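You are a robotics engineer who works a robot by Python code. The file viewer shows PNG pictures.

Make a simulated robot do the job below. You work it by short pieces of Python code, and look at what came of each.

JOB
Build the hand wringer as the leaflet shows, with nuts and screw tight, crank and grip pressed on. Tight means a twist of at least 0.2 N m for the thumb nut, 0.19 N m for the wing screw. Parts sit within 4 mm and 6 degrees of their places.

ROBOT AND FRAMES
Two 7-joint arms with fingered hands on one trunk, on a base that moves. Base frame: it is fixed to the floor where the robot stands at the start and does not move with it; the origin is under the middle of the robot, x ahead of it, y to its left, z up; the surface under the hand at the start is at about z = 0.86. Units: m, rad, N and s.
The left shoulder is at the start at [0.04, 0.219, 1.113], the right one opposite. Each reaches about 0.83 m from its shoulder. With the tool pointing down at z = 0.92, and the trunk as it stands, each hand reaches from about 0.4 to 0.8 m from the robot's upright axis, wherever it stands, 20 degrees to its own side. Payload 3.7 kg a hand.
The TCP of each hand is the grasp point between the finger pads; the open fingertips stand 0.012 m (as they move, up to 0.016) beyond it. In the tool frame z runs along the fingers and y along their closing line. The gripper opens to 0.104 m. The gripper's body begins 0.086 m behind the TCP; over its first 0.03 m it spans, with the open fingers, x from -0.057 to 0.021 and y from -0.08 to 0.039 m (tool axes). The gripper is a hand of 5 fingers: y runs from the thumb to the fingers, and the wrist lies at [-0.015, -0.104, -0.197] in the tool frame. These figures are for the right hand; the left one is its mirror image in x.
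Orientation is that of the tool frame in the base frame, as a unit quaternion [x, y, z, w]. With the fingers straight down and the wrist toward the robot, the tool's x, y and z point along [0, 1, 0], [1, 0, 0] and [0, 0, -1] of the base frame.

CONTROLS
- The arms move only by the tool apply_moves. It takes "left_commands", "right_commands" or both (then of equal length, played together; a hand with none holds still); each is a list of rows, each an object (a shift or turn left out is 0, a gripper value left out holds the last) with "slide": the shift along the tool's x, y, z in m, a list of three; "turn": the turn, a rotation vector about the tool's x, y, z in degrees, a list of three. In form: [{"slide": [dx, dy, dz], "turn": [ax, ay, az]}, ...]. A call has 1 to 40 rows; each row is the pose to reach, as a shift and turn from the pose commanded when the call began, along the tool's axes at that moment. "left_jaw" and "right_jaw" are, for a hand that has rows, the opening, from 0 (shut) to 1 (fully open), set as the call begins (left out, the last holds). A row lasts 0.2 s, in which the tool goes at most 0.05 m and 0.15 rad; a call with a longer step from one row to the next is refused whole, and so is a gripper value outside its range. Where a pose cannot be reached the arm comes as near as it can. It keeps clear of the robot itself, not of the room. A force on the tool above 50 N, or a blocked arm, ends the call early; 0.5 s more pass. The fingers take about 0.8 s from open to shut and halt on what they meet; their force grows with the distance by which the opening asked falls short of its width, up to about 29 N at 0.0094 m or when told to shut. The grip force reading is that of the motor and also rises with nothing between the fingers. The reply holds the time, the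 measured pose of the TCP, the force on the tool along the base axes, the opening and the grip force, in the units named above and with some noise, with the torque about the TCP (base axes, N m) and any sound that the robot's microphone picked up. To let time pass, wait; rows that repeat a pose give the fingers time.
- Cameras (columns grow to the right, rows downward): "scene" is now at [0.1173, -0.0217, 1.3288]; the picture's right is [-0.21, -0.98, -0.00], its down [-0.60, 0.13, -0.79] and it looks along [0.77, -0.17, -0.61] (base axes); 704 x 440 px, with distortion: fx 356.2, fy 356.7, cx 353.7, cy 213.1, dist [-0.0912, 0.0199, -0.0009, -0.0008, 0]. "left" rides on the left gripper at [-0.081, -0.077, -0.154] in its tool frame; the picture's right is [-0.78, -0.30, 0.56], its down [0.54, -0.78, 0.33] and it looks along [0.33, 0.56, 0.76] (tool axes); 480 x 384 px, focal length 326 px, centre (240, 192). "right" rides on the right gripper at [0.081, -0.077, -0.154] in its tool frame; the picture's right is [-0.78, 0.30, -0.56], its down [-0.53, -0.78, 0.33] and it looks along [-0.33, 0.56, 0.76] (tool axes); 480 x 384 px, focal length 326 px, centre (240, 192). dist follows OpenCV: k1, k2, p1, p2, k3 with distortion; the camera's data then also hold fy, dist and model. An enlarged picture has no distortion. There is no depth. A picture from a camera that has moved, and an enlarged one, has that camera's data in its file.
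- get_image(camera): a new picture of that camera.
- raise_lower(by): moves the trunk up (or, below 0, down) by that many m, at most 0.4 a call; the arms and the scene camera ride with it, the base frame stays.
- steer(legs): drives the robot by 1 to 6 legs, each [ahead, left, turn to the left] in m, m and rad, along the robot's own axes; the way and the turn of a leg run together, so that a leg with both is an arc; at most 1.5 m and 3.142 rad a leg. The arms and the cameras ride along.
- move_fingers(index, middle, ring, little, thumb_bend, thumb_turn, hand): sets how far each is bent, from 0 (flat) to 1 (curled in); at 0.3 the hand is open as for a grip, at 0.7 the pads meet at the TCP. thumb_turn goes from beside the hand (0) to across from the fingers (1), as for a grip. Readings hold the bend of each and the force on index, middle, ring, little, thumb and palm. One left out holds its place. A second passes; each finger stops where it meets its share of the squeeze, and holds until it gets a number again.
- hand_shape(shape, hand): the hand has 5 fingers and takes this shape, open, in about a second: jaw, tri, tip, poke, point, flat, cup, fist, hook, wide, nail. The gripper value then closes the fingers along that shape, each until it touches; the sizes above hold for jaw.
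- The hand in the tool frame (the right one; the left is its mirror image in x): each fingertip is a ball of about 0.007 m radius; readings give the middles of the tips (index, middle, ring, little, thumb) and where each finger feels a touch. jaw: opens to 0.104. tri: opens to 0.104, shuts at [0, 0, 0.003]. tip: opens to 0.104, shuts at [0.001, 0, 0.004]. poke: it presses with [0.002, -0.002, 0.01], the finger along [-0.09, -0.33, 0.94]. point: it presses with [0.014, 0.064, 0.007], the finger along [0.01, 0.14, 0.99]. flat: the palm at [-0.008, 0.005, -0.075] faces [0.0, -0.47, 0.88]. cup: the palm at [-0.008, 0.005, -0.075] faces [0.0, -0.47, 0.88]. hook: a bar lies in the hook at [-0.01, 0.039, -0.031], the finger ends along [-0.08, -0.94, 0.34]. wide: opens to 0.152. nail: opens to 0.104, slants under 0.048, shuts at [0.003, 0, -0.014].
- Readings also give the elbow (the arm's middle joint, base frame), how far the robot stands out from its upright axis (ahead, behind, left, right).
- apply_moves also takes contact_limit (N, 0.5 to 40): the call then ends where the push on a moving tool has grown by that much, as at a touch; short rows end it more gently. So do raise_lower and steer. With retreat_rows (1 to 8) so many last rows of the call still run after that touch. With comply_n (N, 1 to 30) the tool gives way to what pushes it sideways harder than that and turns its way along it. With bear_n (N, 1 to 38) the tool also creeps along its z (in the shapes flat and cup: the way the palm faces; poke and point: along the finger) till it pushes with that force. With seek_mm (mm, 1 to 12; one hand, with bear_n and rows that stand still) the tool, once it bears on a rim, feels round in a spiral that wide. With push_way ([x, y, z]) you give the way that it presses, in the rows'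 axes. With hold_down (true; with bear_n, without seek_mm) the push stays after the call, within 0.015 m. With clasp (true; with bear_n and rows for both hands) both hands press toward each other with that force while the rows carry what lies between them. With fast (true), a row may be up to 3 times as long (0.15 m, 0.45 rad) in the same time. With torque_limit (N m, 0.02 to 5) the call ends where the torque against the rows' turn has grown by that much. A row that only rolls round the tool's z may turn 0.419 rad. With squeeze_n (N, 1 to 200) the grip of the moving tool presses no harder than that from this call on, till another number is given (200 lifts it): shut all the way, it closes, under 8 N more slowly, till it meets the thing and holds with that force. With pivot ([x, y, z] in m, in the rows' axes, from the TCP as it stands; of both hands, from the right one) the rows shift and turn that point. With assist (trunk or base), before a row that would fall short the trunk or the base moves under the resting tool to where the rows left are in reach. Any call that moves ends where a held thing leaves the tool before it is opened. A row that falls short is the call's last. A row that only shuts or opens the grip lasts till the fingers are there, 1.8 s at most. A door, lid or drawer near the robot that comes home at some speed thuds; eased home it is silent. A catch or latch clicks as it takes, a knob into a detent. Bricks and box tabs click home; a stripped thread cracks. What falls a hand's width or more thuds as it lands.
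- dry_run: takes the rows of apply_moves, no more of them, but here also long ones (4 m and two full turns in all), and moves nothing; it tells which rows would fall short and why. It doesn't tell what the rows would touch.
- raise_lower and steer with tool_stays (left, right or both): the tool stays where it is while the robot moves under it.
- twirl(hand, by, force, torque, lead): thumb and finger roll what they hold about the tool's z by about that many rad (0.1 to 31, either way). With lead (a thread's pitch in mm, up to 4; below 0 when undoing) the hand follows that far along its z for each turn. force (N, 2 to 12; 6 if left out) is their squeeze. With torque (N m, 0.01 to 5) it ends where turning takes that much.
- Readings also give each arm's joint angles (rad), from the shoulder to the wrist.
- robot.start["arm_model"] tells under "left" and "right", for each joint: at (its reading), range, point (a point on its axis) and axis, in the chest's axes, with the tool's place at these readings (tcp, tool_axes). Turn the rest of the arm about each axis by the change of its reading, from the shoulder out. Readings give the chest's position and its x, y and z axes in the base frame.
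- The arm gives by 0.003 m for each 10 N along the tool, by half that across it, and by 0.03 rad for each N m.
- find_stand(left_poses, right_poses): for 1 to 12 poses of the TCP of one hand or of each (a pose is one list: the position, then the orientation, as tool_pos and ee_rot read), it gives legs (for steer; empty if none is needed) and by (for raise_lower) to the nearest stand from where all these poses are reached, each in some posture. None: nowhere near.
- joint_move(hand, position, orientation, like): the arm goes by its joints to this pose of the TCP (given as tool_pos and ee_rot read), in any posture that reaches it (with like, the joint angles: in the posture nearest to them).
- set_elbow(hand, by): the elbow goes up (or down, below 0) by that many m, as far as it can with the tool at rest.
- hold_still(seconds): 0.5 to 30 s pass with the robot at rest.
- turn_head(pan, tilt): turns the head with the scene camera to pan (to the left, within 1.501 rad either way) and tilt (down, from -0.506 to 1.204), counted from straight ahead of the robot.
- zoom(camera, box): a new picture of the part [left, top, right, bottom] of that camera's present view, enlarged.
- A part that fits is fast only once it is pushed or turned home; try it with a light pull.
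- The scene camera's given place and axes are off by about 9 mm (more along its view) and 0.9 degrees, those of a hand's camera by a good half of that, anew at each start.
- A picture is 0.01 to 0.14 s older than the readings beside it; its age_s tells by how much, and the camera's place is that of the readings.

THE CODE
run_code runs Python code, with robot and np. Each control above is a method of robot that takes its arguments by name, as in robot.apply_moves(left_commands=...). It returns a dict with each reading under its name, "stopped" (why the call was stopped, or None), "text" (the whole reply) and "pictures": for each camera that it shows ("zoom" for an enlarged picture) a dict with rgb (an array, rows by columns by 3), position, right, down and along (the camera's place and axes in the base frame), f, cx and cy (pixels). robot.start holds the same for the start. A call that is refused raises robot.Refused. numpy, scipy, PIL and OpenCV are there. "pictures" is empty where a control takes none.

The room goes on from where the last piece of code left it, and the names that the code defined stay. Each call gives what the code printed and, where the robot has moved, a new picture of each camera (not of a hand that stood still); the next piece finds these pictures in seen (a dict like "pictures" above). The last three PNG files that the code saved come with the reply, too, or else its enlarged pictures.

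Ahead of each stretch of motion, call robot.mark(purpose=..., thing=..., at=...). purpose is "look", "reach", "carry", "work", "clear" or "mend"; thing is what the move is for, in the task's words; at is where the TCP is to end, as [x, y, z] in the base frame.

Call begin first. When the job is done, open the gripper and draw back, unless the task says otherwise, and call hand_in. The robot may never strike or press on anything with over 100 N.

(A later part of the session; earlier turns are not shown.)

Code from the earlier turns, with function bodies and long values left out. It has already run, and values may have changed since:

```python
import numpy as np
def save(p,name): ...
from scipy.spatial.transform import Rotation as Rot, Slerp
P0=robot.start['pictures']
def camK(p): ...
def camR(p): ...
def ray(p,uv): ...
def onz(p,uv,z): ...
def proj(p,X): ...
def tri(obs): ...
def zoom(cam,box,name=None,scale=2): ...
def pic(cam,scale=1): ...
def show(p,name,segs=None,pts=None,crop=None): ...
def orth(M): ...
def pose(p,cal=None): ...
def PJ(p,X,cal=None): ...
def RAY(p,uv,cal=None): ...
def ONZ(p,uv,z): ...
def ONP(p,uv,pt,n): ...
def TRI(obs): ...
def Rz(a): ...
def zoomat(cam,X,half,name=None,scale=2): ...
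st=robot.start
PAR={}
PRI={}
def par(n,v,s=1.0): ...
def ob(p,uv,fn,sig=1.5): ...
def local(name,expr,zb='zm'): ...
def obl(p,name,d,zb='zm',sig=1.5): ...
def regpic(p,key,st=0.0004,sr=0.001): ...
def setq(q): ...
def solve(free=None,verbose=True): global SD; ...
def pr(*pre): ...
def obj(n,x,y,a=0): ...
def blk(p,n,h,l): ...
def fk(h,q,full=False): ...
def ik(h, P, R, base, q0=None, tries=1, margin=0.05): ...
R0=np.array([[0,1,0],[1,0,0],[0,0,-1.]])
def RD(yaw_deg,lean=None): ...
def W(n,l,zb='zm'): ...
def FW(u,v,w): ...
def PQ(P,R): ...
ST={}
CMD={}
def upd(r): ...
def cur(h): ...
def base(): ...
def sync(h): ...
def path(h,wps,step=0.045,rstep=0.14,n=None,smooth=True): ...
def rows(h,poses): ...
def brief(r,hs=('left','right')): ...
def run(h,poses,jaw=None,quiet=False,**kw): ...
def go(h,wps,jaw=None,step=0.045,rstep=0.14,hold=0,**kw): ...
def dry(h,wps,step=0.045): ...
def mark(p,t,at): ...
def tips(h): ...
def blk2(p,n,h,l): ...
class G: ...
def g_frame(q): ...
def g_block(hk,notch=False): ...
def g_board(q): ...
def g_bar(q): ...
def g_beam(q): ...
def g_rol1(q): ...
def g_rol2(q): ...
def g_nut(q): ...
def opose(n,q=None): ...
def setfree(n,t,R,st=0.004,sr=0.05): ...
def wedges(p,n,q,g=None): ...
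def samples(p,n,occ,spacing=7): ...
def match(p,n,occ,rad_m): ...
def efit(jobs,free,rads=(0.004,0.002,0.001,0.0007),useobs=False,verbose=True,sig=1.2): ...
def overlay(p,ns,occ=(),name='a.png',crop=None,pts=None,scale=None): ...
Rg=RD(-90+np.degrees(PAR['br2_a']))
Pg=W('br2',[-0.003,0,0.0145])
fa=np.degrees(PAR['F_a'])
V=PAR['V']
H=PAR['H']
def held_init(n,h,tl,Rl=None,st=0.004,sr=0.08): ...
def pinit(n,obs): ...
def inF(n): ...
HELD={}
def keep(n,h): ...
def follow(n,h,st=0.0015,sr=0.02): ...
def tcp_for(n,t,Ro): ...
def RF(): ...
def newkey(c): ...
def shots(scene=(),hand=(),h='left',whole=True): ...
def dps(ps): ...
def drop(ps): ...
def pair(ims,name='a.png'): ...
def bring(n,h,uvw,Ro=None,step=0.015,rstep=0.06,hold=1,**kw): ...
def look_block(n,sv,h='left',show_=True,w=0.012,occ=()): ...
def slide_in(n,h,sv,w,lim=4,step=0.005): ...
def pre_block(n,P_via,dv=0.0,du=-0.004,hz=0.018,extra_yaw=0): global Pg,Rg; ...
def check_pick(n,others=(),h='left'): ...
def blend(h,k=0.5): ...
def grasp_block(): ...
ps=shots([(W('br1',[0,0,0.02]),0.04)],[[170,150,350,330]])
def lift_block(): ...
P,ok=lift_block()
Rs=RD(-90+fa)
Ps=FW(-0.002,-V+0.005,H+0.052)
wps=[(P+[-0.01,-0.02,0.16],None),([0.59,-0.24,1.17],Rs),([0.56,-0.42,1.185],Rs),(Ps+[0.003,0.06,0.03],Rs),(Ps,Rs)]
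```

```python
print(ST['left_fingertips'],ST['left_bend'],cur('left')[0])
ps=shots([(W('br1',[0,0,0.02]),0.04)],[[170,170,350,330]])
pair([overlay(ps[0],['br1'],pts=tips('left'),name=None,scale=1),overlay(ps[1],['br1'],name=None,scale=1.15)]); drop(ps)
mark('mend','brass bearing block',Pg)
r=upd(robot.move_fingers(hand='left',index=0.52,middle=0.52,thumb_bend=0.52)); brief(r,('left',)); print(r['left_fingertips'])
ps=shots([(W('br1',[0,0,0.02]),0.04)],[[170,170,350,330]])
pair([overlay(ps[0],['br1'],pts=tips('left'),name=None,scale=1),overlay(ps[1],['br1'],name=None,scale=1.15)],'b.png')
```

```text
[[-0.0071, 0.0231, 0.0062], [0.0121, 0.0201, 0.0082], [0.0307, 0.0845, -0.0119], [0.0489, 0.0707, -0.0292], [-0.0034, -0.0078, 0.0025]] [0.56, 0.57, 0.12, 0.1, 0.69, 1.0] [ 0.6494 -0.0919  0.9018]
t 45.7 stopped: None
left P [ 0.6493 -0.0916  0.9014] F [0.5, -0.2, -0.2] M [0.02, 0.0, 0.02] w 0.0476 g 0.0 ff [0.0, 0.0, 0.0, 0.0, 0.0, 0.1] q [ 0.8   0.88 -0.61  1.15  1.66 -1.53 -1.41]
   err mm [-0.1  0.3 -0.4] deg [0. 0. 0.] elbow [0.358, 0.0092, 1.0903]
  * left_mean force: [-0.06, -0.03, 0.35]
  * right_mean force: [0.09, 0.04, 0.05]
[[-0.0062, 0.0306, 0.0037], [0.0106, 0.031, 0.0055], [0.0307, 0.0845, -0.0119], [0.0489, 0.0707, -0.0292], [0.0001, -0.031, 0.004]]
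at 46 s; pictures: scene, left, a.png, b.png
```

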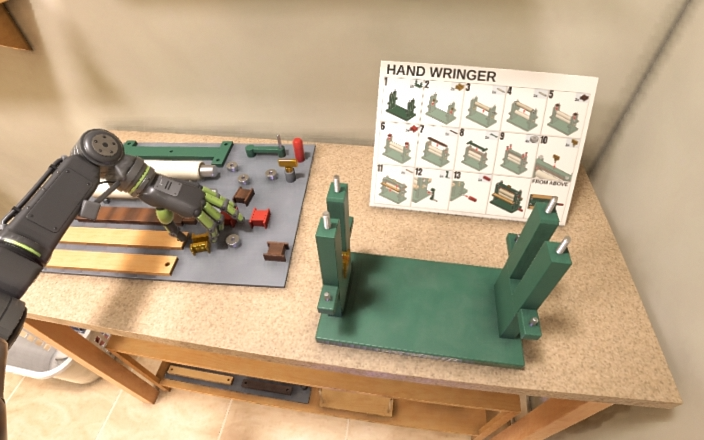

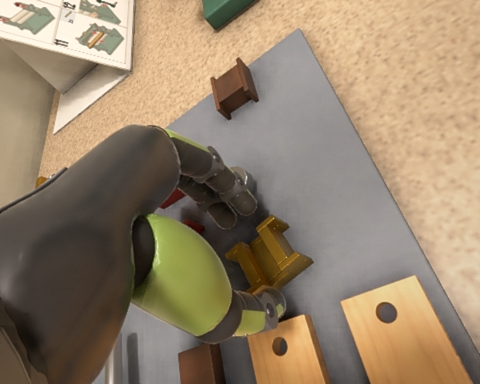

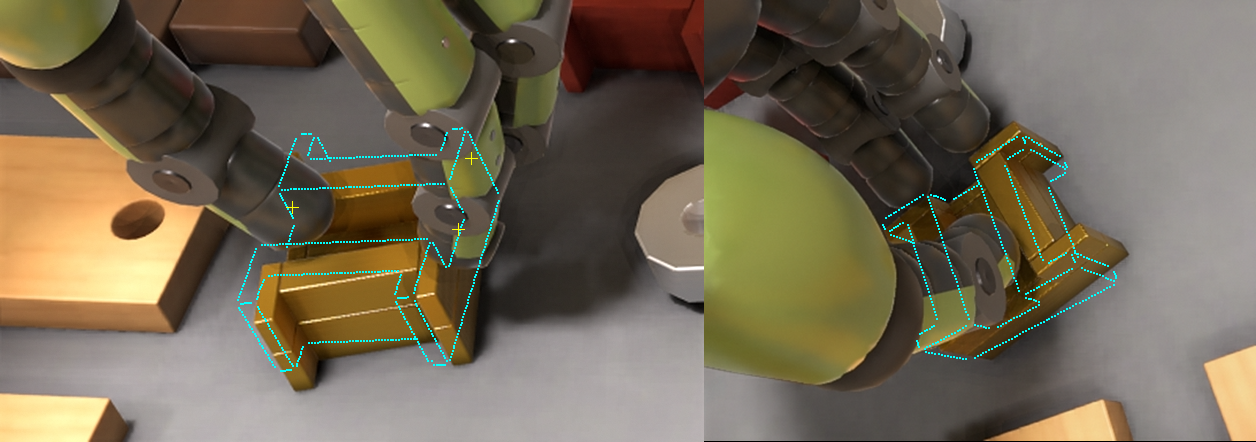

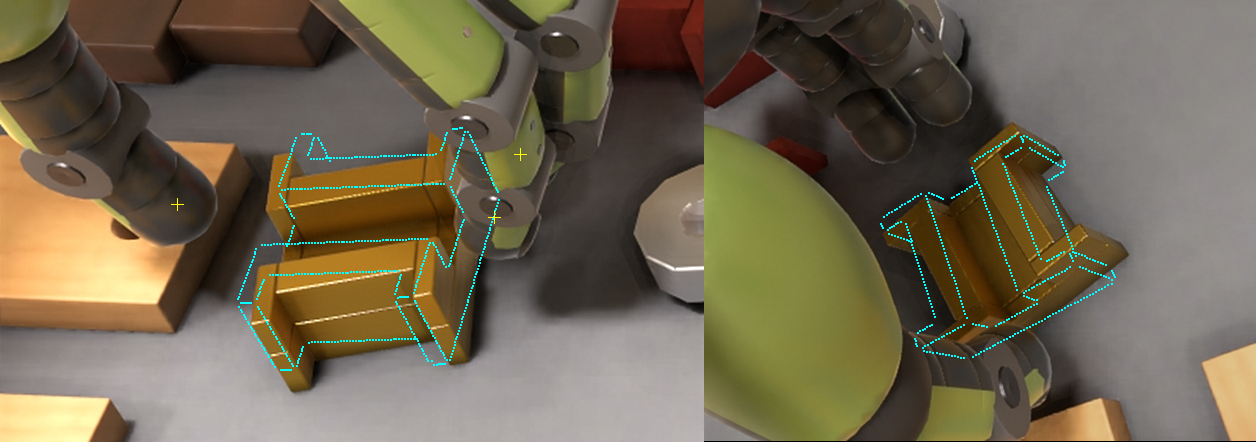

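```python
def refit(n,ps,guess=None,rads=(0.002,0.0012,0.0007,0.0005),occ=()):
    if guess is not None: PAR[n+'_x'],PAR[n+'_y'],PAR[n+'_a']=guess
    for k in('_x','_y','_a'): PRI[n+k]=(PAR[n+k],0.01 if k!='_a' else 0.2)
    efit([(p,[n],list(occ)) for p in ps],[n+'_x',n+'_y',n+'_a'],rads=rads); pr(n)
p1=ONZ(ps[0],(588,784),PAR['zm']);p2=ONZ(ps[0],(940,722),PAR['zm']); d=p1-p2; ang=np.arctan2(d[1],d[0])-np.pi/2
c=(p1+p2)/2+Rz(ang)@[PAR['La'],0,0]
refit('br1',[ps[0],ps[1]],(c[0],c[1],ang)); drop(ps)
def block_pose(n,extra=0.):
    A=Rz(PAR[n+'_a']+np.radians(extra)); 
    R=A@Rot.from_rotvec(np.radians([-3,-6,0])).as_matrix()@RD(-90)
    return W(n,[0,0,0.0152])+A@[-0.003,0.004,0],R
Pg,Rg=block_pose('br1')
tl=np.array([[-0.0076,0.0281,0.0057],[0.0117,0.0264,0.009],[0.0307,0.0845,-0.0119],[0.0489,0.0707,-0.0292],[-0.002,-0.025,0.004]])
print(np.round((Pg+tl@Rg.T-W('br1',[0,0,0]))@Rz(PAR['br1_a'])*1000,1), (Pg+tl@Rg.T))
```

```text
s21/br1 253:84% l22/br1 174:84% 
br1_x 0.6496±0.0001; br1_y -0.0908±0.0001; br1_a 0.2860±0.0030
[[-10.  -24.4  10.2]
 [  9.5 -22.8   8.9]
 [ 26.1 -79.7  34.6]
 [ 42.4 -64.9  53. ]
 [ -4.5  28.8   9.7]] [[ 0.6468 -0.117   0.8783]
 [ 0.6651 -0.11    0.877 ]
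 [ 0.697  -0.1599  0.9027]
 [ 0.7086 -0.1412  0.9211]
 [ 0.6371 -0.0645  0.8778]]
at 46 s; pictures: none, as the robot has not moved
```

```python
r=upd(robot.move_fingers(hand='left',thumb_bend=0.56)); print(r['left_fingertips'])
sync('left')
r=go('left',[(Pg+[0,0,0.016],Rg),(Pg,Rg)],step=0.008,rstep=0.1,hold=1,squeeze_n=24)
print(np.round((tips('left')-W('br1',[0,0,0]))@Rz(PAR['br1_a'])*1000,1).tolist())
r=upd(robot.move_fingers(hand='left',index=0.72,middle=0.72,thumb_bend=0.72)); brief(r,('left',)); print(r['left_fingertips'],r['left_bend'])
ps=shots([(W('br1',[0,0,0.02]),0.04)],[[170,150,350,330]])
pair([overlay(ps[0],['br1'],pts=tips('left'),name=None,scale=1),overlay(ps[1],['br1'],name=None,scale=1.15)]); drop(ps)
```

```text
[[-0.0062, 0.0306, 0.0037], [0.0113, 0.0306, 0.0048], [0.0307, 0.0845, -0.0119], [0.0489, 0.0707, -0.0292], [-0.0009, -0.0262, 0.0027]]
t 48.2 stopped: None
left P [ 0.6453 -0.0879  0.8853] F [0.1, 0.2, 0.3] M [0.02, 0.01, -0.01] w 0.0422 g 0.1 ff [0.0, 0.1, 0.0, 0.0, 0.0, 0.0] q [ 0.58  0.97 -0.51  1.32  1.7  -1.27 -1.33]
   err mm [-0.3 -0.1  2. ] deg [-0.05 -0.17  0.2 ] elbow [0.315, 0.0285, 1.0798]
  * left joints allow a turn about the tool's z of: [1.92, -2.793]
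[[-9.0, -26.8, 14.5], [8.5, -26.7, 15.3], [26.0, -79.6, 36.9], [42.8, -63.4, 54.1], [-3.9, 30.0, 13.0]]
t 49.2 stopped: None
left P [ 0.6467 -0.0855  0.885 ] F [0.4, -0.2, 2.4] M [-0.04, 0.02, 0.01] w 0.0286 g 15.4 ff [7.9, 7.1, 0.0, 0.0, 15.4, 0.0] q [ 0.58  0.98 -0.51  1.33  1.7  -1.28 -1.33]
   err mm [1.1 2.3 1.7] deg [-0.13 -0.42  0.19] elbow [0.3134, 0.0277, 1.0789]
  * left_mean force: [0.06, 0.36, 1.35]
  * left_touch: [[-0.0088, 0.0243, 0.0065], [0.012, 0.0212, 0.0077], -, -, [-0.0029, -0.0106, 0.0052]]
  * right_mean force: [-0.2, 0.02, -0.05]
[[-0.008, 0.0283, 0.0057], [0.0125, 0.0261, 0.0071], [0.0307, 0.0845, -0.0119], [0.0493, 0.0693, -0.0281], [-0.0032, -0.0164, 0.0048]] [0.51, 0.54, 0.12, 0.11, 0.69, 0.99]
at 49 s; pictures: scene, left, a.png
```

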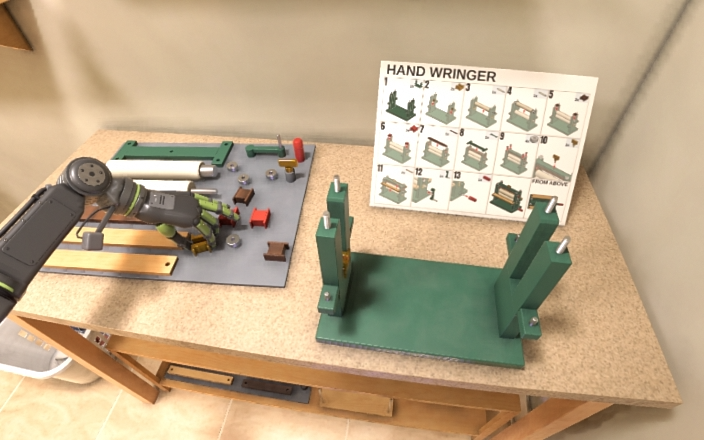

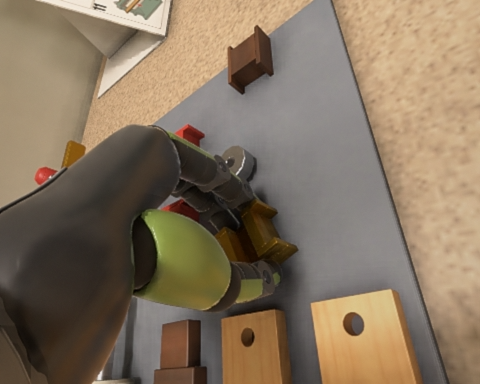

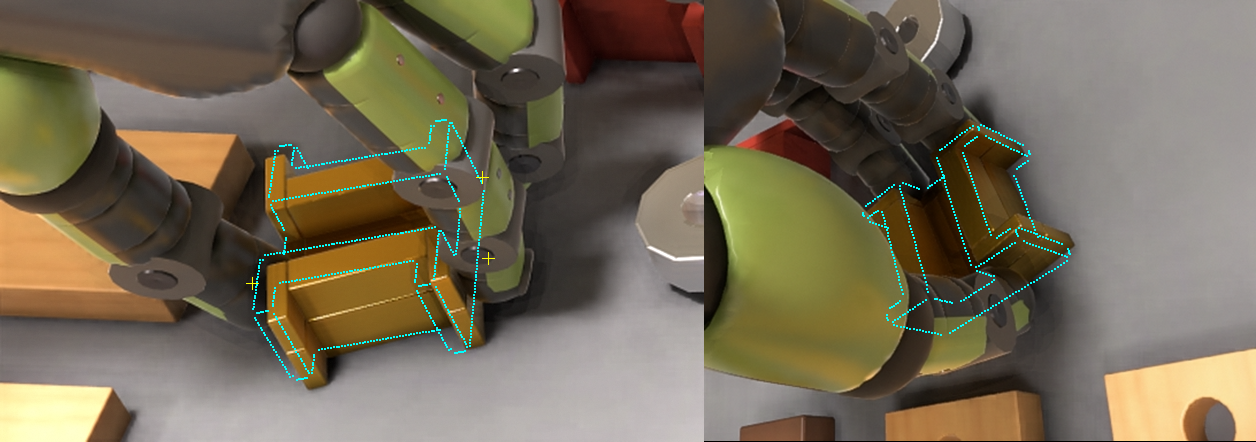

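```python
mark('carry','brass bearing block',FW(0,-V,H-0.048))
setfree('br1',W('br1',[-0.001,-0.002,0]),Rz(PAR['br1_a']+0.04)); keep('br1','left')
P,ok=lift_block()
Ps,Rs=tcp_for('br1',FW(0,-V,H+0.036),RF())
wps=[(P+[-0.01,-0.02,0.16],None),([0.59,-0.24,1.17],Rs),([0.56,-0.42,1.185],Rs),(Ps+[0.003,0.06,0.03],Rs),(Ps,Rs)]
if ok:
    r=go('left',wps,step=0.04,hold=1); print(r['left_fingertips'])
```

```text
[7.8, 6.9, 0.0, 0.0, 14.9, 0.1] [-0.1, 0.5, -1.6] None
t 55.3 stopped: None
left P [ 0.5418 -0.6516  1.1467] F [0.3, -0.1, -0.7] M [0.01, -0.01, -0.03] w 0.0287 g 13.9 ff [7.8, 6.8, 0.0, 0.0, 14.3, 0.0] q [ 1.52 -0.06 -1.13  1.45  1.5  -1.3  -0.22]
   err mm [ 1.2  0.8 -0.6] deg [0.16 0.32 0.15] elbow [0.5095, -0.2705, 1.2187]
  * left_touch: [[-0.009, 0.0231, 0.0066], [0.0119, 0.0206, 0.0067], -, -, [-0.0029, -0.011, 0.0063]]
  * left joints allow a turn about the tool's z of: [1.047, -2.094]
[[-0.0074, 0.0276, 0.0067], [0.0125, 0.0261, 0.0071], [0.0307, 0.0845, -0.0119], [0.0493, 0.0693, -0.0281], [-0.0028, -0.0158, 0.005]]
at 55 s; pictures: scene, left
```

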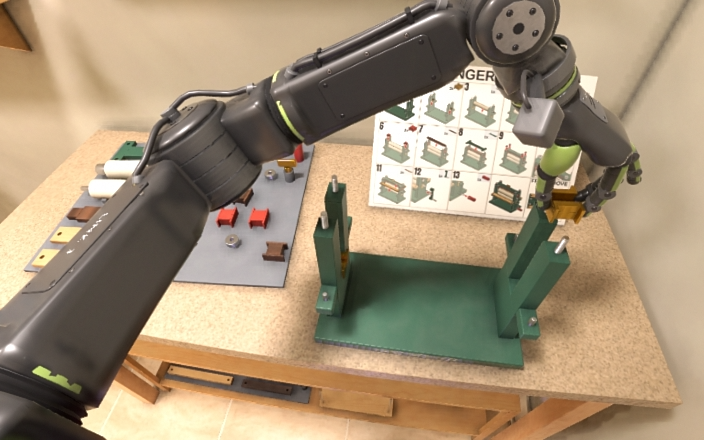

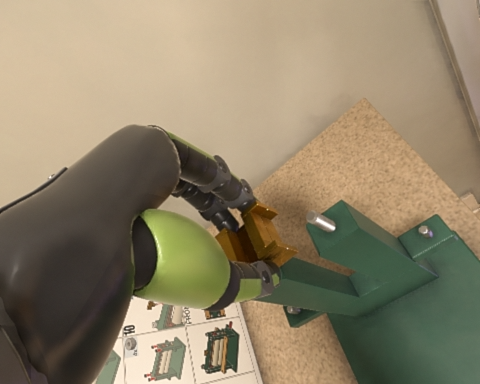

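```python
r=upd(robot.set_elbow(hand='left',by=0.05)); brief(r,('left',))
def look_block(n,sv,h='left',show_=True,w=0.012,occ=(),first=False):
    follow(n,h,*((0.003,0.08) if first else ()))
    ps=shots([(opose(n)[0]-[0,0,0.003],0.05),(FW(0,0,H-0.08),0.19)],[[170,150,350,330],[0,0,480,384]],h)
    efit([(p,['F'],[n]+list(occ)) for p in ps],dps(ps),rads=(0.002,0.001,0.0007),verbose=False)
    efit([(p,[n],['F']) for p in (ps[0],ps[2])],[n+'_d*'],rads=((0.003,0.002,0.002) if first else ())+(0.0015,0.001,0.0007,0.0005))
    t,a=inF(n); print(n,'u,v,w mm',np.round((t-[0,sv*V,H])*1000,2),'deg',np.round(a,2))
    if show_: pair([overlay(ps[0],[n,'F'],name=None,scale=1.5,crop=(228,30,828,600)),overlay(ps[2],[n,'F'],name=None,scale=1.5,crop=(150,0,720,570))])
    drop(ps); keep(n,h); return ps
ps=look_block('br1',-1,first=True)
```

```text
t 56.3 stopped: None
left P [ 0.5413 -0.6521  1.1464] F [-0.2, 0.5, -0.7] M [0.01, -0.02, -0.02] w 0.0287 g 14.4 ff [7.6, 6.7, 0.0, 0.0, 14.0, 0.0] q [ 1.66 -0.01 -1.31  1.46  1.67 -1.13 -0.22]
   err mm [ 0.7  0.3 -0.9] deg [0.16 0.32 0.15] elbow [0.5073, -0.2549, 1.2604]
  * left_touch: [[-0.0091, 0.0231, 0.0068], [0.0118, 0.021, 0.0077], -, -, [-0.0025, -0.0112, 0.0061]]
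s25/br1 165:78% l26/br1 107:63% 
br1 u,v,w mm [ 0.25  1.24 34.89] deg [-0.94  0.97  3.38]
at 56 s; pictures: scene, a.png
```

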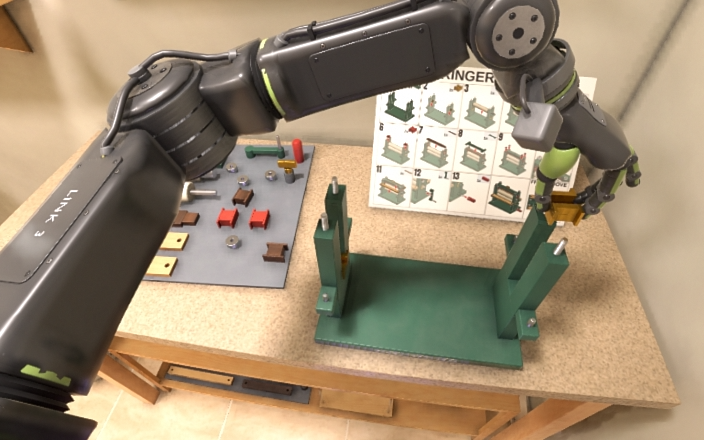

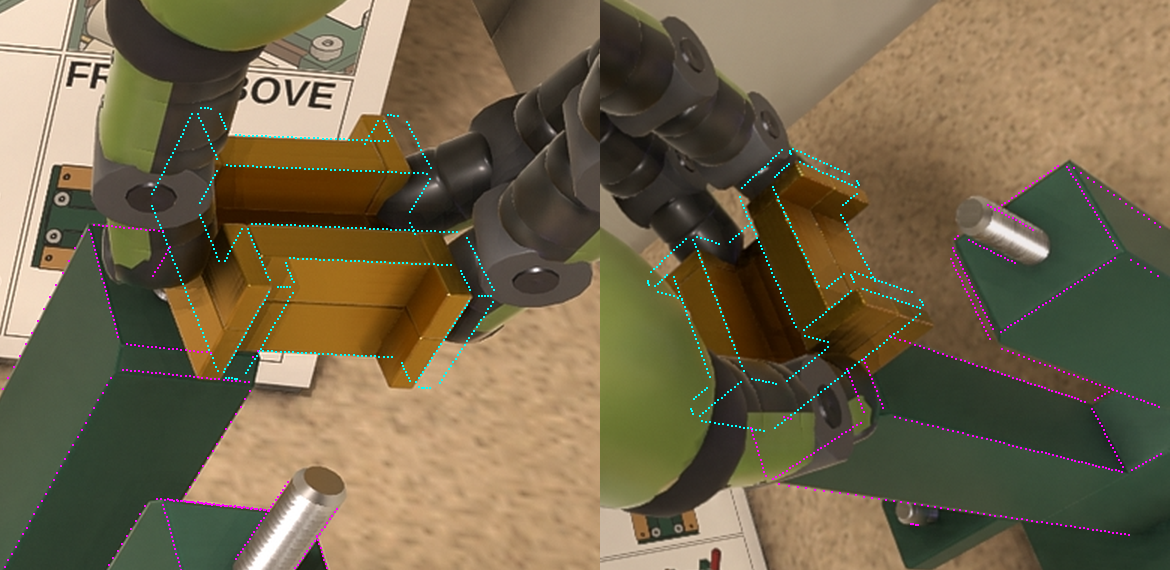

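```python
def score(ps,n,occ):
    tot=0;good=0
    for p in ps:
        idx,_=samples(p,n,[n]+list(occ)); m=match(p,n,[n]+list(occ),0.0003); tot+=len(idx)
        if m is not None and len(m['idx']):
            E=wedges(p,n,PAR); X=E[m['idx'],0]+(E[m['idx'],1]-E[m['idx'],0])*m['fr'][:,None]
            e=((PJ(p,X)/p['scale']-m['uv'])*m['N']).sum(1); good+=(m['w']**2*(np.abs(e)<1.2)).sum()
    return good/max(tot,1)
def multifit(n,ps,occ=('F',),offs=None,st=0.003,sr=0.06):
    t0,R0_=opose(n); best=None
    offs=offs or [(0,0,0),(0,3.5,0),(0,-3.5,0),(3,0,0),(-3,0,0),(0,0,3),(0,0,-3)]
    for o in offs:
        setfree(n,t0+RF()@np.array(o)/1000,R0_,st,sr)
        efit([(p,[n],list(occ)) for p in ps],[n+'_d*'],rads=(0.002,0.0015,0.001,0.0006,0.0005),verbose=False)
        s=score(ps,n,occ)
        if best is None or s>best[0]: best=(s,opose(n))
    setfree(n,*best[1],0.001,0.02); print('score %.2f'%best[0])
def look_block(n,sv,h='left',show_=True,w=0.012,occ=(),first=False):
    follow(n,h)
    ps=shots([(opose(n)[0]-[0,0,0.003],0.05),(FW(0,0,H-0.08),0.19)],[[170,150,350,330],[0,0,480,384]],h)
    efit([(p,['F'],[n]+list(occ)) for p in ps],dps(ps),rads=(0.002,0.001,0.0007),verbose=False)
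    multifit(n,[ps[0],ps[2]],offs=None if first else [(0,0,0)])
    t,a=inF(n); print(n,'u,v,w mm',np.round((t-[0,sv*V,H])*1000,2),'deg',np.round(a,2))
    if show_: pair([overlay(ps[0],[n,'F'],name=None,scale=1.5,crop=(228,30,828,600)),overlay(ps[2],[n,'F'],name=None,scale=1.5,crop=(150,0,720,570))])
    drop(ps); keep(n,h); return ps
ps=look_block('br1',-1,first=True); print(HELD['br1'][0])
```

```text
score 0.68
br1 u,v,w mm [ 0.23  4.64 34.56] deg [-1.    1.21  2.91]
[-0.0022  0.0027  0.0174]
at 56 s; pictures: a.png
```

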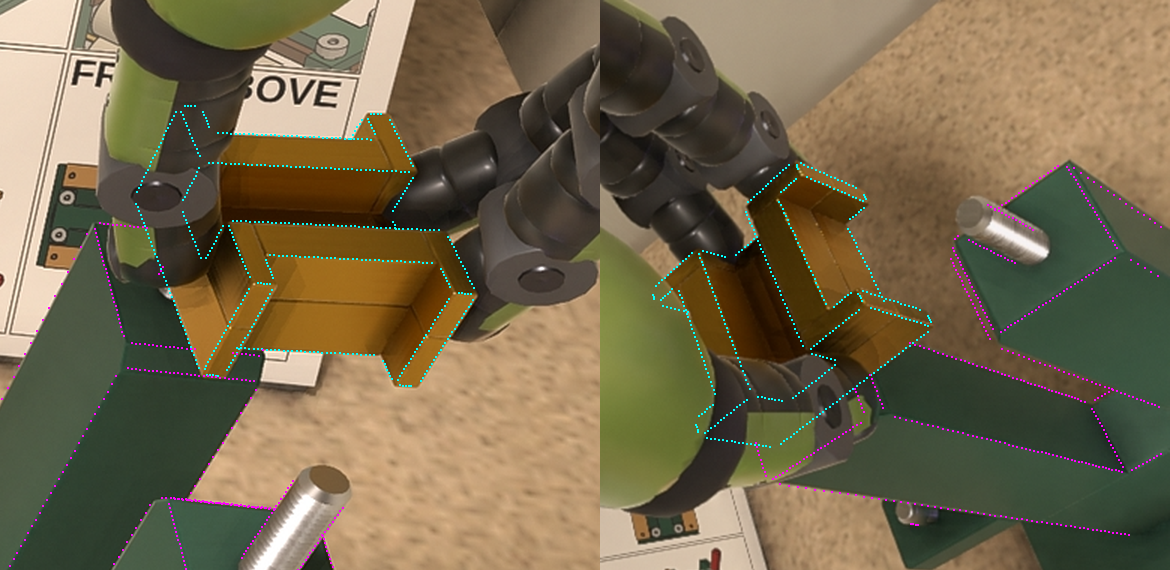

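```python
r=bring('br1','left',(0,-V,H+0.005))
ps=look_block('br1',-1); print([p['dp'] for p in ps[::2]])
```

```text
t 57.2 stopped: None
left P [ 0.5419 -0.6588  1.118 ] F [-0.6, -0.5, -0.9] M [0.01, 0.02, 0.01] w 0.0287 g 13.8 ff [7.7, 6.8, 0.0, 0.1, 14.1, 0.0] q [ 1.61 -0.03 -1.34  1.44  1.64 -1.11 -0.28]
   err mm [ 1.4 -1.8  1.1] deg [ 0.2  -0.14 -0.1 ] elbow [0.507, -0.2608, 1.2452]
  * left_touch: [[-0.0088, 0.0226, 0.0074], [0.0125, 0.0202, 0.0067], -, -, [-0.0033, -0.0113, 0.0057]]
  * left joints allow a turn about the tool's z of: [1.047, -1.92]
score 0.68
br1 u,v,w mm [ 3.26 -2.77  3.99] deg [-0.17 -0.14 -0.02]
[array([-0.0001, -0.0002, -0.    ,  0.0001, -0.0001, -0.0003]), array([-0.0001,  0.0006,  0.0001, -0.0005,  0.    , -0.    ])]
at 57 s; pictures: scene, left, a.png
```

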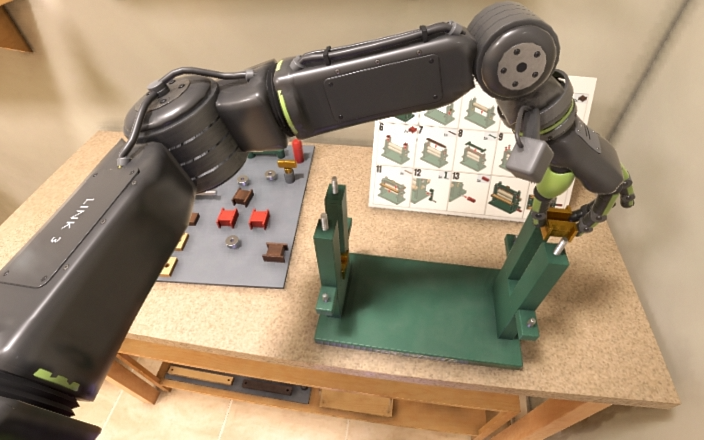

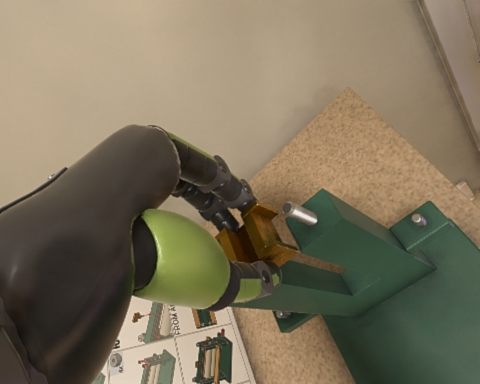

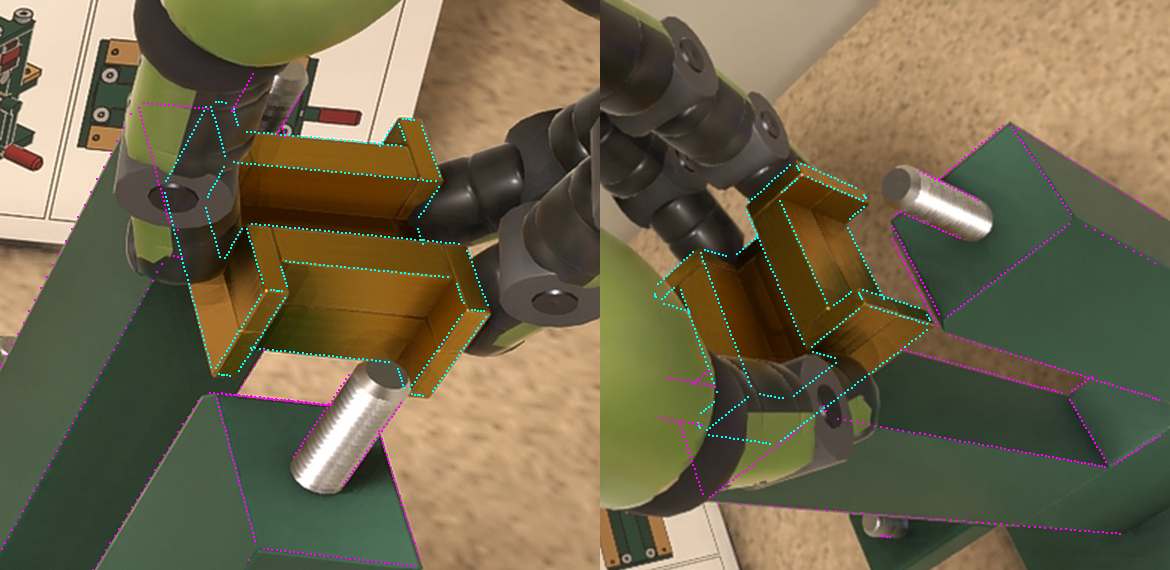

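```python
print(cur('left')[0],ST['chest position'],ST['chest axes'][2],HELD['br1'][0])
for i in range(3):
    r=upd(robot.hold_still(seconds=0.5)); print(r['clock'],cur('left')[0],ST['chest position'],ST['chest axes'][2],r['left_joint angles'])
    ps=look_block('br1',-1,show_=False); print(HELD['br1'][0])
```

```text
[ 0.5419 -0.6588  1.118 ] [0.1487, -0.4484, 1.226] [0.0006, -0.0013, 1.0] [-0.0006  0.0037  0.0198]
57.7 [ 0.5419 -0.6589  1.118 ] [0.1488, -0.4485, 1.226] [0.0006, -0.0014, 1.0] [1.611, -0.031, -1.342, 1.442, 1.637, -1.114, -0.284]
score 0.69
br1 u,v,w mm [ 3.31 -2.87  3.96] deg [-0.19 -0.07  0.01]
[-0.0005  0.0036  0.0198]
58.2 [ 0.5419 -0.659   1.1181] [0.1488, -0.4485, 1.226] [0.0006, -0.0014, 1.0] [1.611, -0.031, -1.342, 1.442, 1.637, -1.114, -0.284]
score 0.70
br1 u,v,w mm [ 3.32 -2.96  3.94] deg [-0.23 -0.08 -0.01]
[-0.0006  0.0036  0.0199]
58.7 [ 0.5418 -0.659   1.1181] [0.1488, -0.4485, 1.226] [0.0006, -0.0014, 1.0] [1.611, -0.031, -1.342, 1.442, 1.637, -1.114, -0.284]
score 0.69
br1 u,v,w mm [ 3.27 -2.95  3.96] deg [-0.18 -0.07  0.02]
[-0.0005  0.0036  0.0199]
at 59 s; pictures: scene, 192_zoom.png, 193_zoom.png, 194_zoom.png
```

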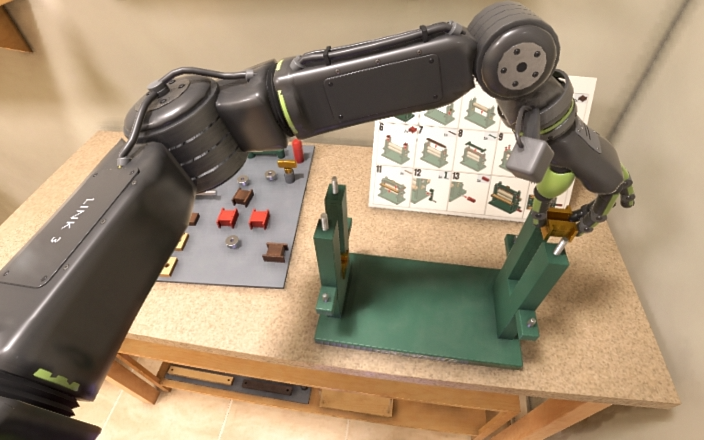

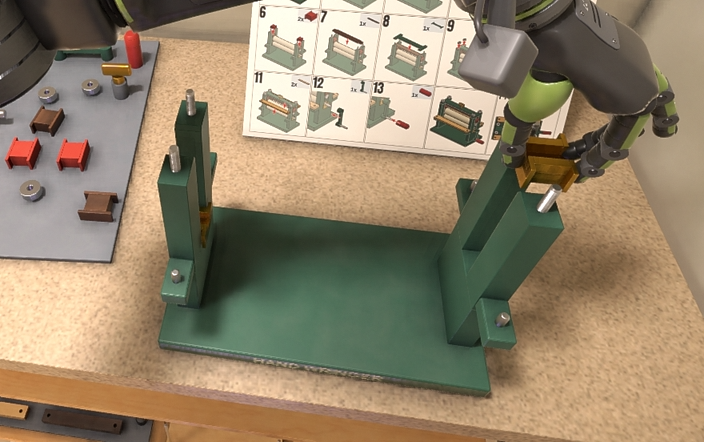

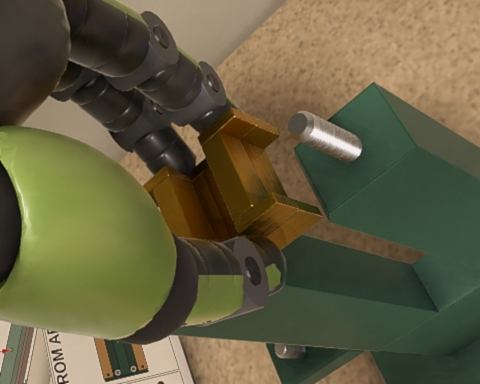

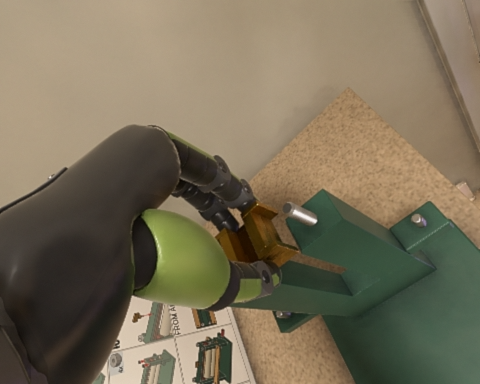

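```python
p=pic('left'); P,R=cur('left'); print(R.T@(p['position']-P), np.degrees(Rot.from_matrix(R.T@orth(camR(p))).as_rotvec()), p['age_s'])
p=P0['left'];P=np.array(st['left_tool_pos']);R=R0; print(R.T@(p['position']-P), np.degrees(Rot.from_matrix(R.T@orth(camR(p))).as_rotvec()))
# the block in the hand camera's own frame, now
p=ps[2]; o,Rc=pose(p); t,Rb=opose('br1'); print(Rc.T@(t-o), p['dp'], ps[0]['dp'])
T,Rt=fk('left',ST['left_joint angles']); Cx=np.array(ST['chest axes']).T; print(np.array(ST['chest position'])+Cx@T-cur('left')[0])
```

```text
[-0.0821 -0.078  -0.1534] [ -38.8151  -38.4056 -143.5057] 0.057
[-0.0815 -0.0777 -0.1542] [ -38.556   -38.4165 -143.6636]
[0.0147 0.0362 0.2076] [-0.0001  0.0006  0.0001 -0.0005  0.0001 -0.    ] [-0.0002 -0.0002  0.     -0.     -0.0002 -0.0003]
[-0.0028  0.0016 -0.0005]
at 59 s; pictures: none, as the robot has not moved
```

```python
def shots(scene=(),hand=(),h='left',whole=True):
    ks,kh=newkey('s'),newkey(h); out=[]
    for X,half in scene: p=zoomat('scene',X,half); regpic(p,ks,0.0008,0.002); out.append(p)
    for b in hand: p=zoom(h,b); regpic(p,kh,0.001,0.003); out.append(p)
    return out
r=bring('br1','left',(0,-V,H+0.003),step=0.003)
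ps=look_block('br1',-1); print(HELD['br1'][0],[p['dp'] for p in ps[::2]])
```

```text
t 59.4 stopped: None
left P [ 0.5373 -0.6564  1.1155] F [0.4, -0.3, -1.8] M [0.02, -0.01, 0.0] w 0.0287 g 14.2 ff [7.7, 6.7, 0.0, 0.0, 14.0, 0.0] q [ 1.64 -0.02 -1.36  1.47  1.66 -1.09 -0.27]
   err mm [-1.5 -0.5 -1.7] deg [-0.07 -0.18 -0.08] elbow [0.5089, -0.2555, 1.2494]
  * left_touch: [[-0.0083, 0.0229, 0.0068], [0.0123, 0.0204, 0.0068], -, -, [-0.0029, -0.0112, 0.0069]]
  * left joints allow a turn about the tool's z of: [1.047, -1.92]
score 0.67
br1 u,v,w mm [-1.98 -1.08  2.53] deg [-0.3  -0.32  0.16]
[-0.0009  0.0041  0.0187] [array([-0.0003, -0.0002, -0.    , -0.0001, -0.0002, -0.0005]), array([-0.    ,  0.0001,  0.0004,  0.0012, -0.0001, -0.0003])]
at 59 s; pictures: scene, left, a.png
```

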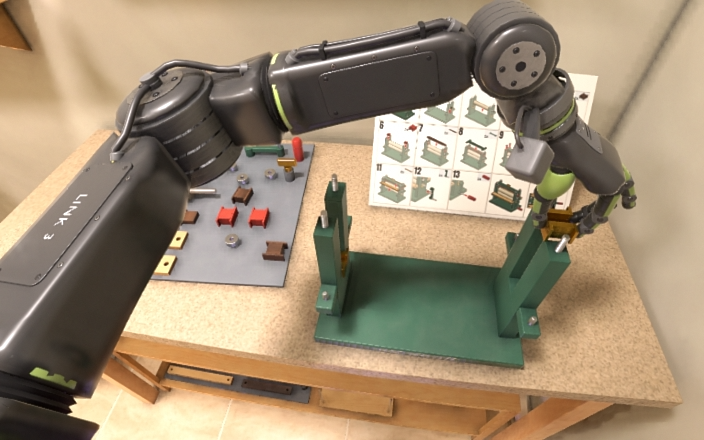

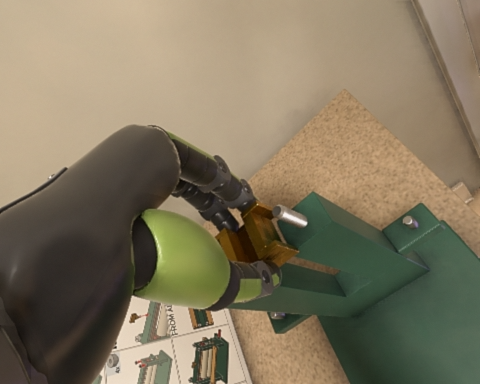

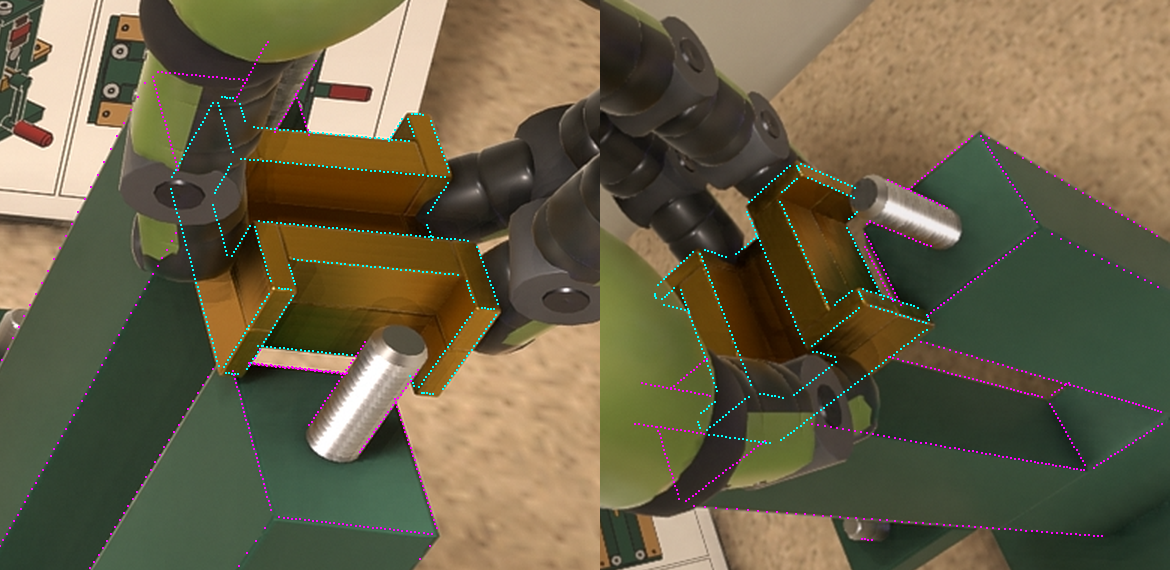

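```python
def nudge(h,ds,n=None,**kw):
    """ds: offsets in frame axes (m) from the commanded pose, one row each"""
    P,R=CMD[h]; return run(h,[(P+RF()@np.array(d,float),R) for d in ds],**kw)
r=nudge('left',[(0.0006,0.0004,0),(0.0012,0.0008,0),(0.0016,0.0011,-0.0005),(0.0016,0.0011,-0.002),(0.0016,0.0011,-0.004),(0.0016,0.0011,-0.007),(0.0016,0.0011,-0.010)],contact_limit=3)
ps=look_block('br1',-1); print(HELD['br1'][0],ST['chest position'],ST['chest axes'][2])
```

```text
t 61.1 stopped: None
left P [ 0.5382 -0.6558  1.1049] F [-0.4, -0.1, -1.9] M [0.03, 0.01, -0.03] w 0.0286 g 14.4 ff [7.8, 6.7, 0.0, 0.1, 14.0, 0.1] q [ 1.62 -0.01 -1.37  1.48  1.64 -1.08 -0.27]
   err mm [-2.3 -0.9 -2.3] deg [-0.09 -0.3   0.03] elbow [0.5086, -0.2544, 1.2403]
  * left_touch: [[-0.0093, 0.0232, 0.0072], [0.0117, 0.0213, 0.0069], -, -, [-0.0033, -0.0111, 0.0057]]
  * left joints allow a turn about the tool's z of: [1.047, -2.094]
score 0.64
br1 u,v,w mm [-0.37  0.26 -8.58] deg [-0.49 -0.76  0.23]
[-0.0003  0.0033  0.0193] [0.1495, -0.4493, 1.2233] [0.0007, -0.0013, 1.0]
at 61 s; pictures: scene, left, a.png
```

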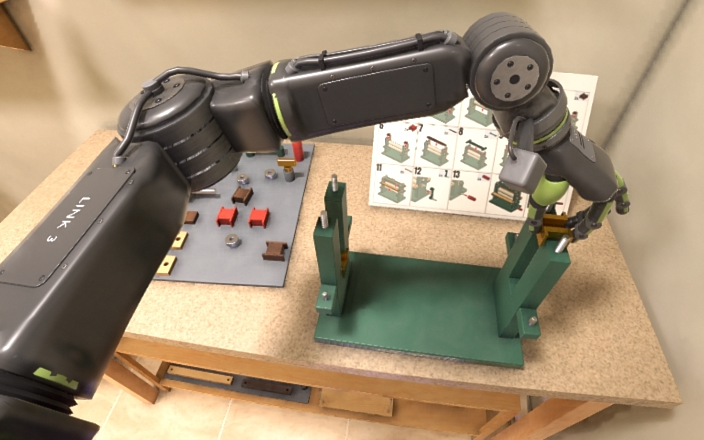

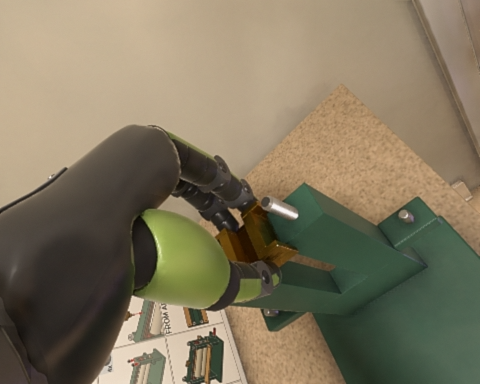

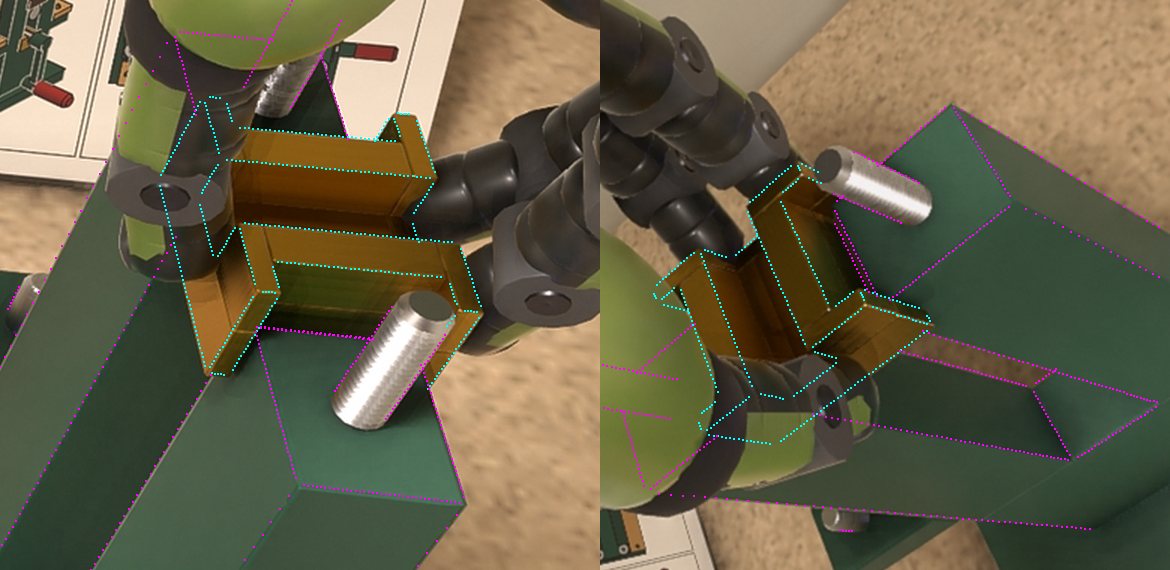

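```python
r=nudge('left',[(0.0003,0,-0.005*i) for i in range(1,12)]+[(0.0003,0,-0.057)],contact_limit=4)
follow('br1','left'); print(np.round((inF('br1')[0]-[0,-V,H])*1000,1))
if inF('br1')[0][2]<H-0.055:
    mark('clear','brass bearing block',FW(0,-V,H+0.07))
    r=upd(robot.move_fingers(hand='left',index=0.5,middle=0.5,thumb_bend=0.52)); brief(r,('left',))
    P,R=CMD['left']; r=go('left',[(P+[0,0,0.11],None)],step=0.03)
    setfree('br1',FW(0,-V,PAR['hs']),RF(),0.002,0.05)
    ps=shots([(FW(0,-V,PAR['hs']+0.02),0.05)],[[230,200,420,352]])
    pair([overlay(ps[0],['br1'],['F'],name=None,scale=1),overlay(ps[1],['br1'],['F'],name=None,scale=1.15)]); drop(ps)
```

```text
t 62.8 stopped: stopped in row 6 (left hand): the force on the tool changed by as much as was asked; the commanded pose now lies on the row's line, as far along as the tool got
left P [ 0.538  -0.658   1.0867] F [1.7, -9.7, -0.8] M [-0.01, 0.0, 0.0] w 0.0142 g 6.0 ff [4.5, 3.5, 0.0, 0.0, 2.9, 0.0] q [ 1.58 -0.01 -1.39  1.49  1.61 -1.05 -0.27]
   err mm [-2.8 -3.1 36.5] deg [-0.56 -0.38  0.  ] elbow [0.5092, -0.256, 1.2284]
  * left_touch: [[-0.0078, 0.0188, 0.0061], [0.012, 0.0172, 0.0073], -, -, [-0.0056, -0.0041, 0.0044]]
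  * left joints allow a turn about the tool's z of: [1.047, -1.92]
  * stopped in row 6 (left hand): the force on the tool changed by as much as was asked; the commanded pose now lies on the row's line, as far along as the tool got
[ -0.4  -2.1 -26.7]
at 63 s; pictures: scene, left
```

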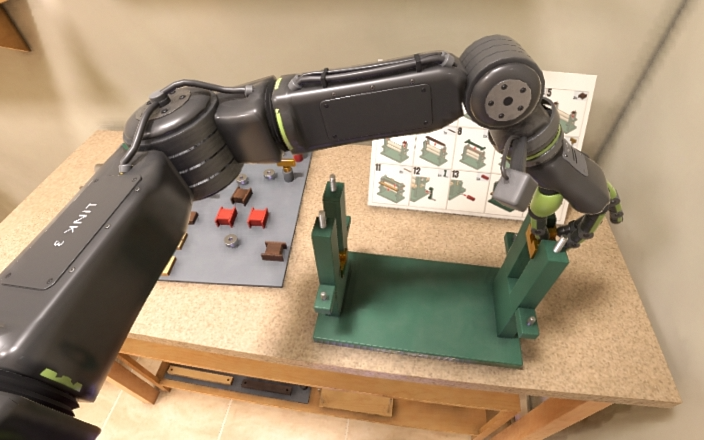

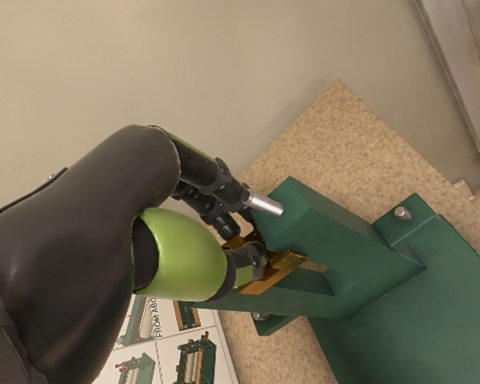

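```python
print(ST['left_fingertips'],ST['left_bend'],ST['chest position'])
ps=shots([(FW(0,-V,H-0.02),0.05),(FW(0,0,H-0.08),0.19)],[[170,160,350,330]])
pair([overlay(ps[0],['F'],name=None,scale=1.5,crop=(128,0,928,660),pts=tips('left')),overlay(ps[2],['F'],name=None,scale=1.5,pts=tips('left'))]); drop(ps)
```

```text
[[-0.008, 0.0236, 0.0069], [0.0124, 0.0223, 0.0078], [0.0307, 0.0845, -0.0119], [0.0493, 0.0693, -0.0281], [-0.0012, -0.0036, 0.0033]] [0.55, 0.57, 0.12, 0.11, 0.77, 1.0] [0.1499, -0.4508, 1.2223]
at 63 s; pictures: a.png
```

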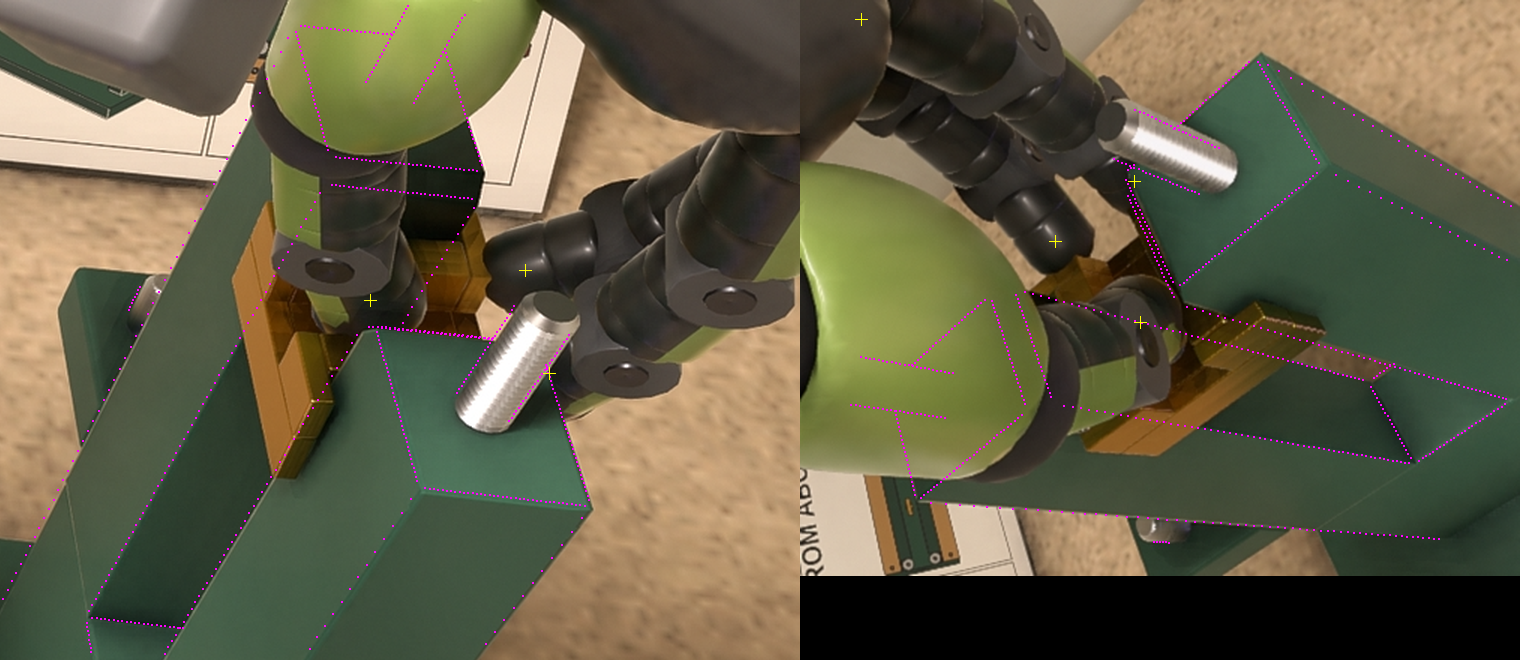

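```python
mark('mend','brass bearing block',FW(0,-V,H-0.048))
r=nudge('left',[(0,0,-0.003*i) for i in range(1,14)],contact_limit=6)
ps=shots([(FW(0,-V,H-0.06),0.07)],[[170,160,350,330]])
pair([overlay(ps[0],['F'],name=None,scale=1,pts=tips('left')),overlay(ps[1],['F'],name=None,scale=1.15,pts=tips('left'))]); drop(ps)
```

```text
t 65.8 stopped: None
left P [ 0.5393 -0.6586  1.0498] F [1.0, -8.1, 2.7] M [-0.07, 0.02, 0.01] w 0.0172 g 6.2 ff [4.5, 2.9, 0.0, 0.1, 4.2, 0.0] q [ 1.51 -0.   -1.44  1.5   1.55 -1.   -0.27]
   err mm [ 1.3 -0.6  2.1] deg [-0.11  0.01 -0.12] elbow [0.5091, -0.2546, 1.2061]
  * left_touch: [[-0.0074, 0.0195, 0.0067], [0.0114, 0.0163, 0.0065], -, -, [-0.003, -0.0077, 0.0033]]
  * left joints allow a turn about the tool's z of: [1.047, -1.92]
at 66 s; pictures: scene, left, a.png
```

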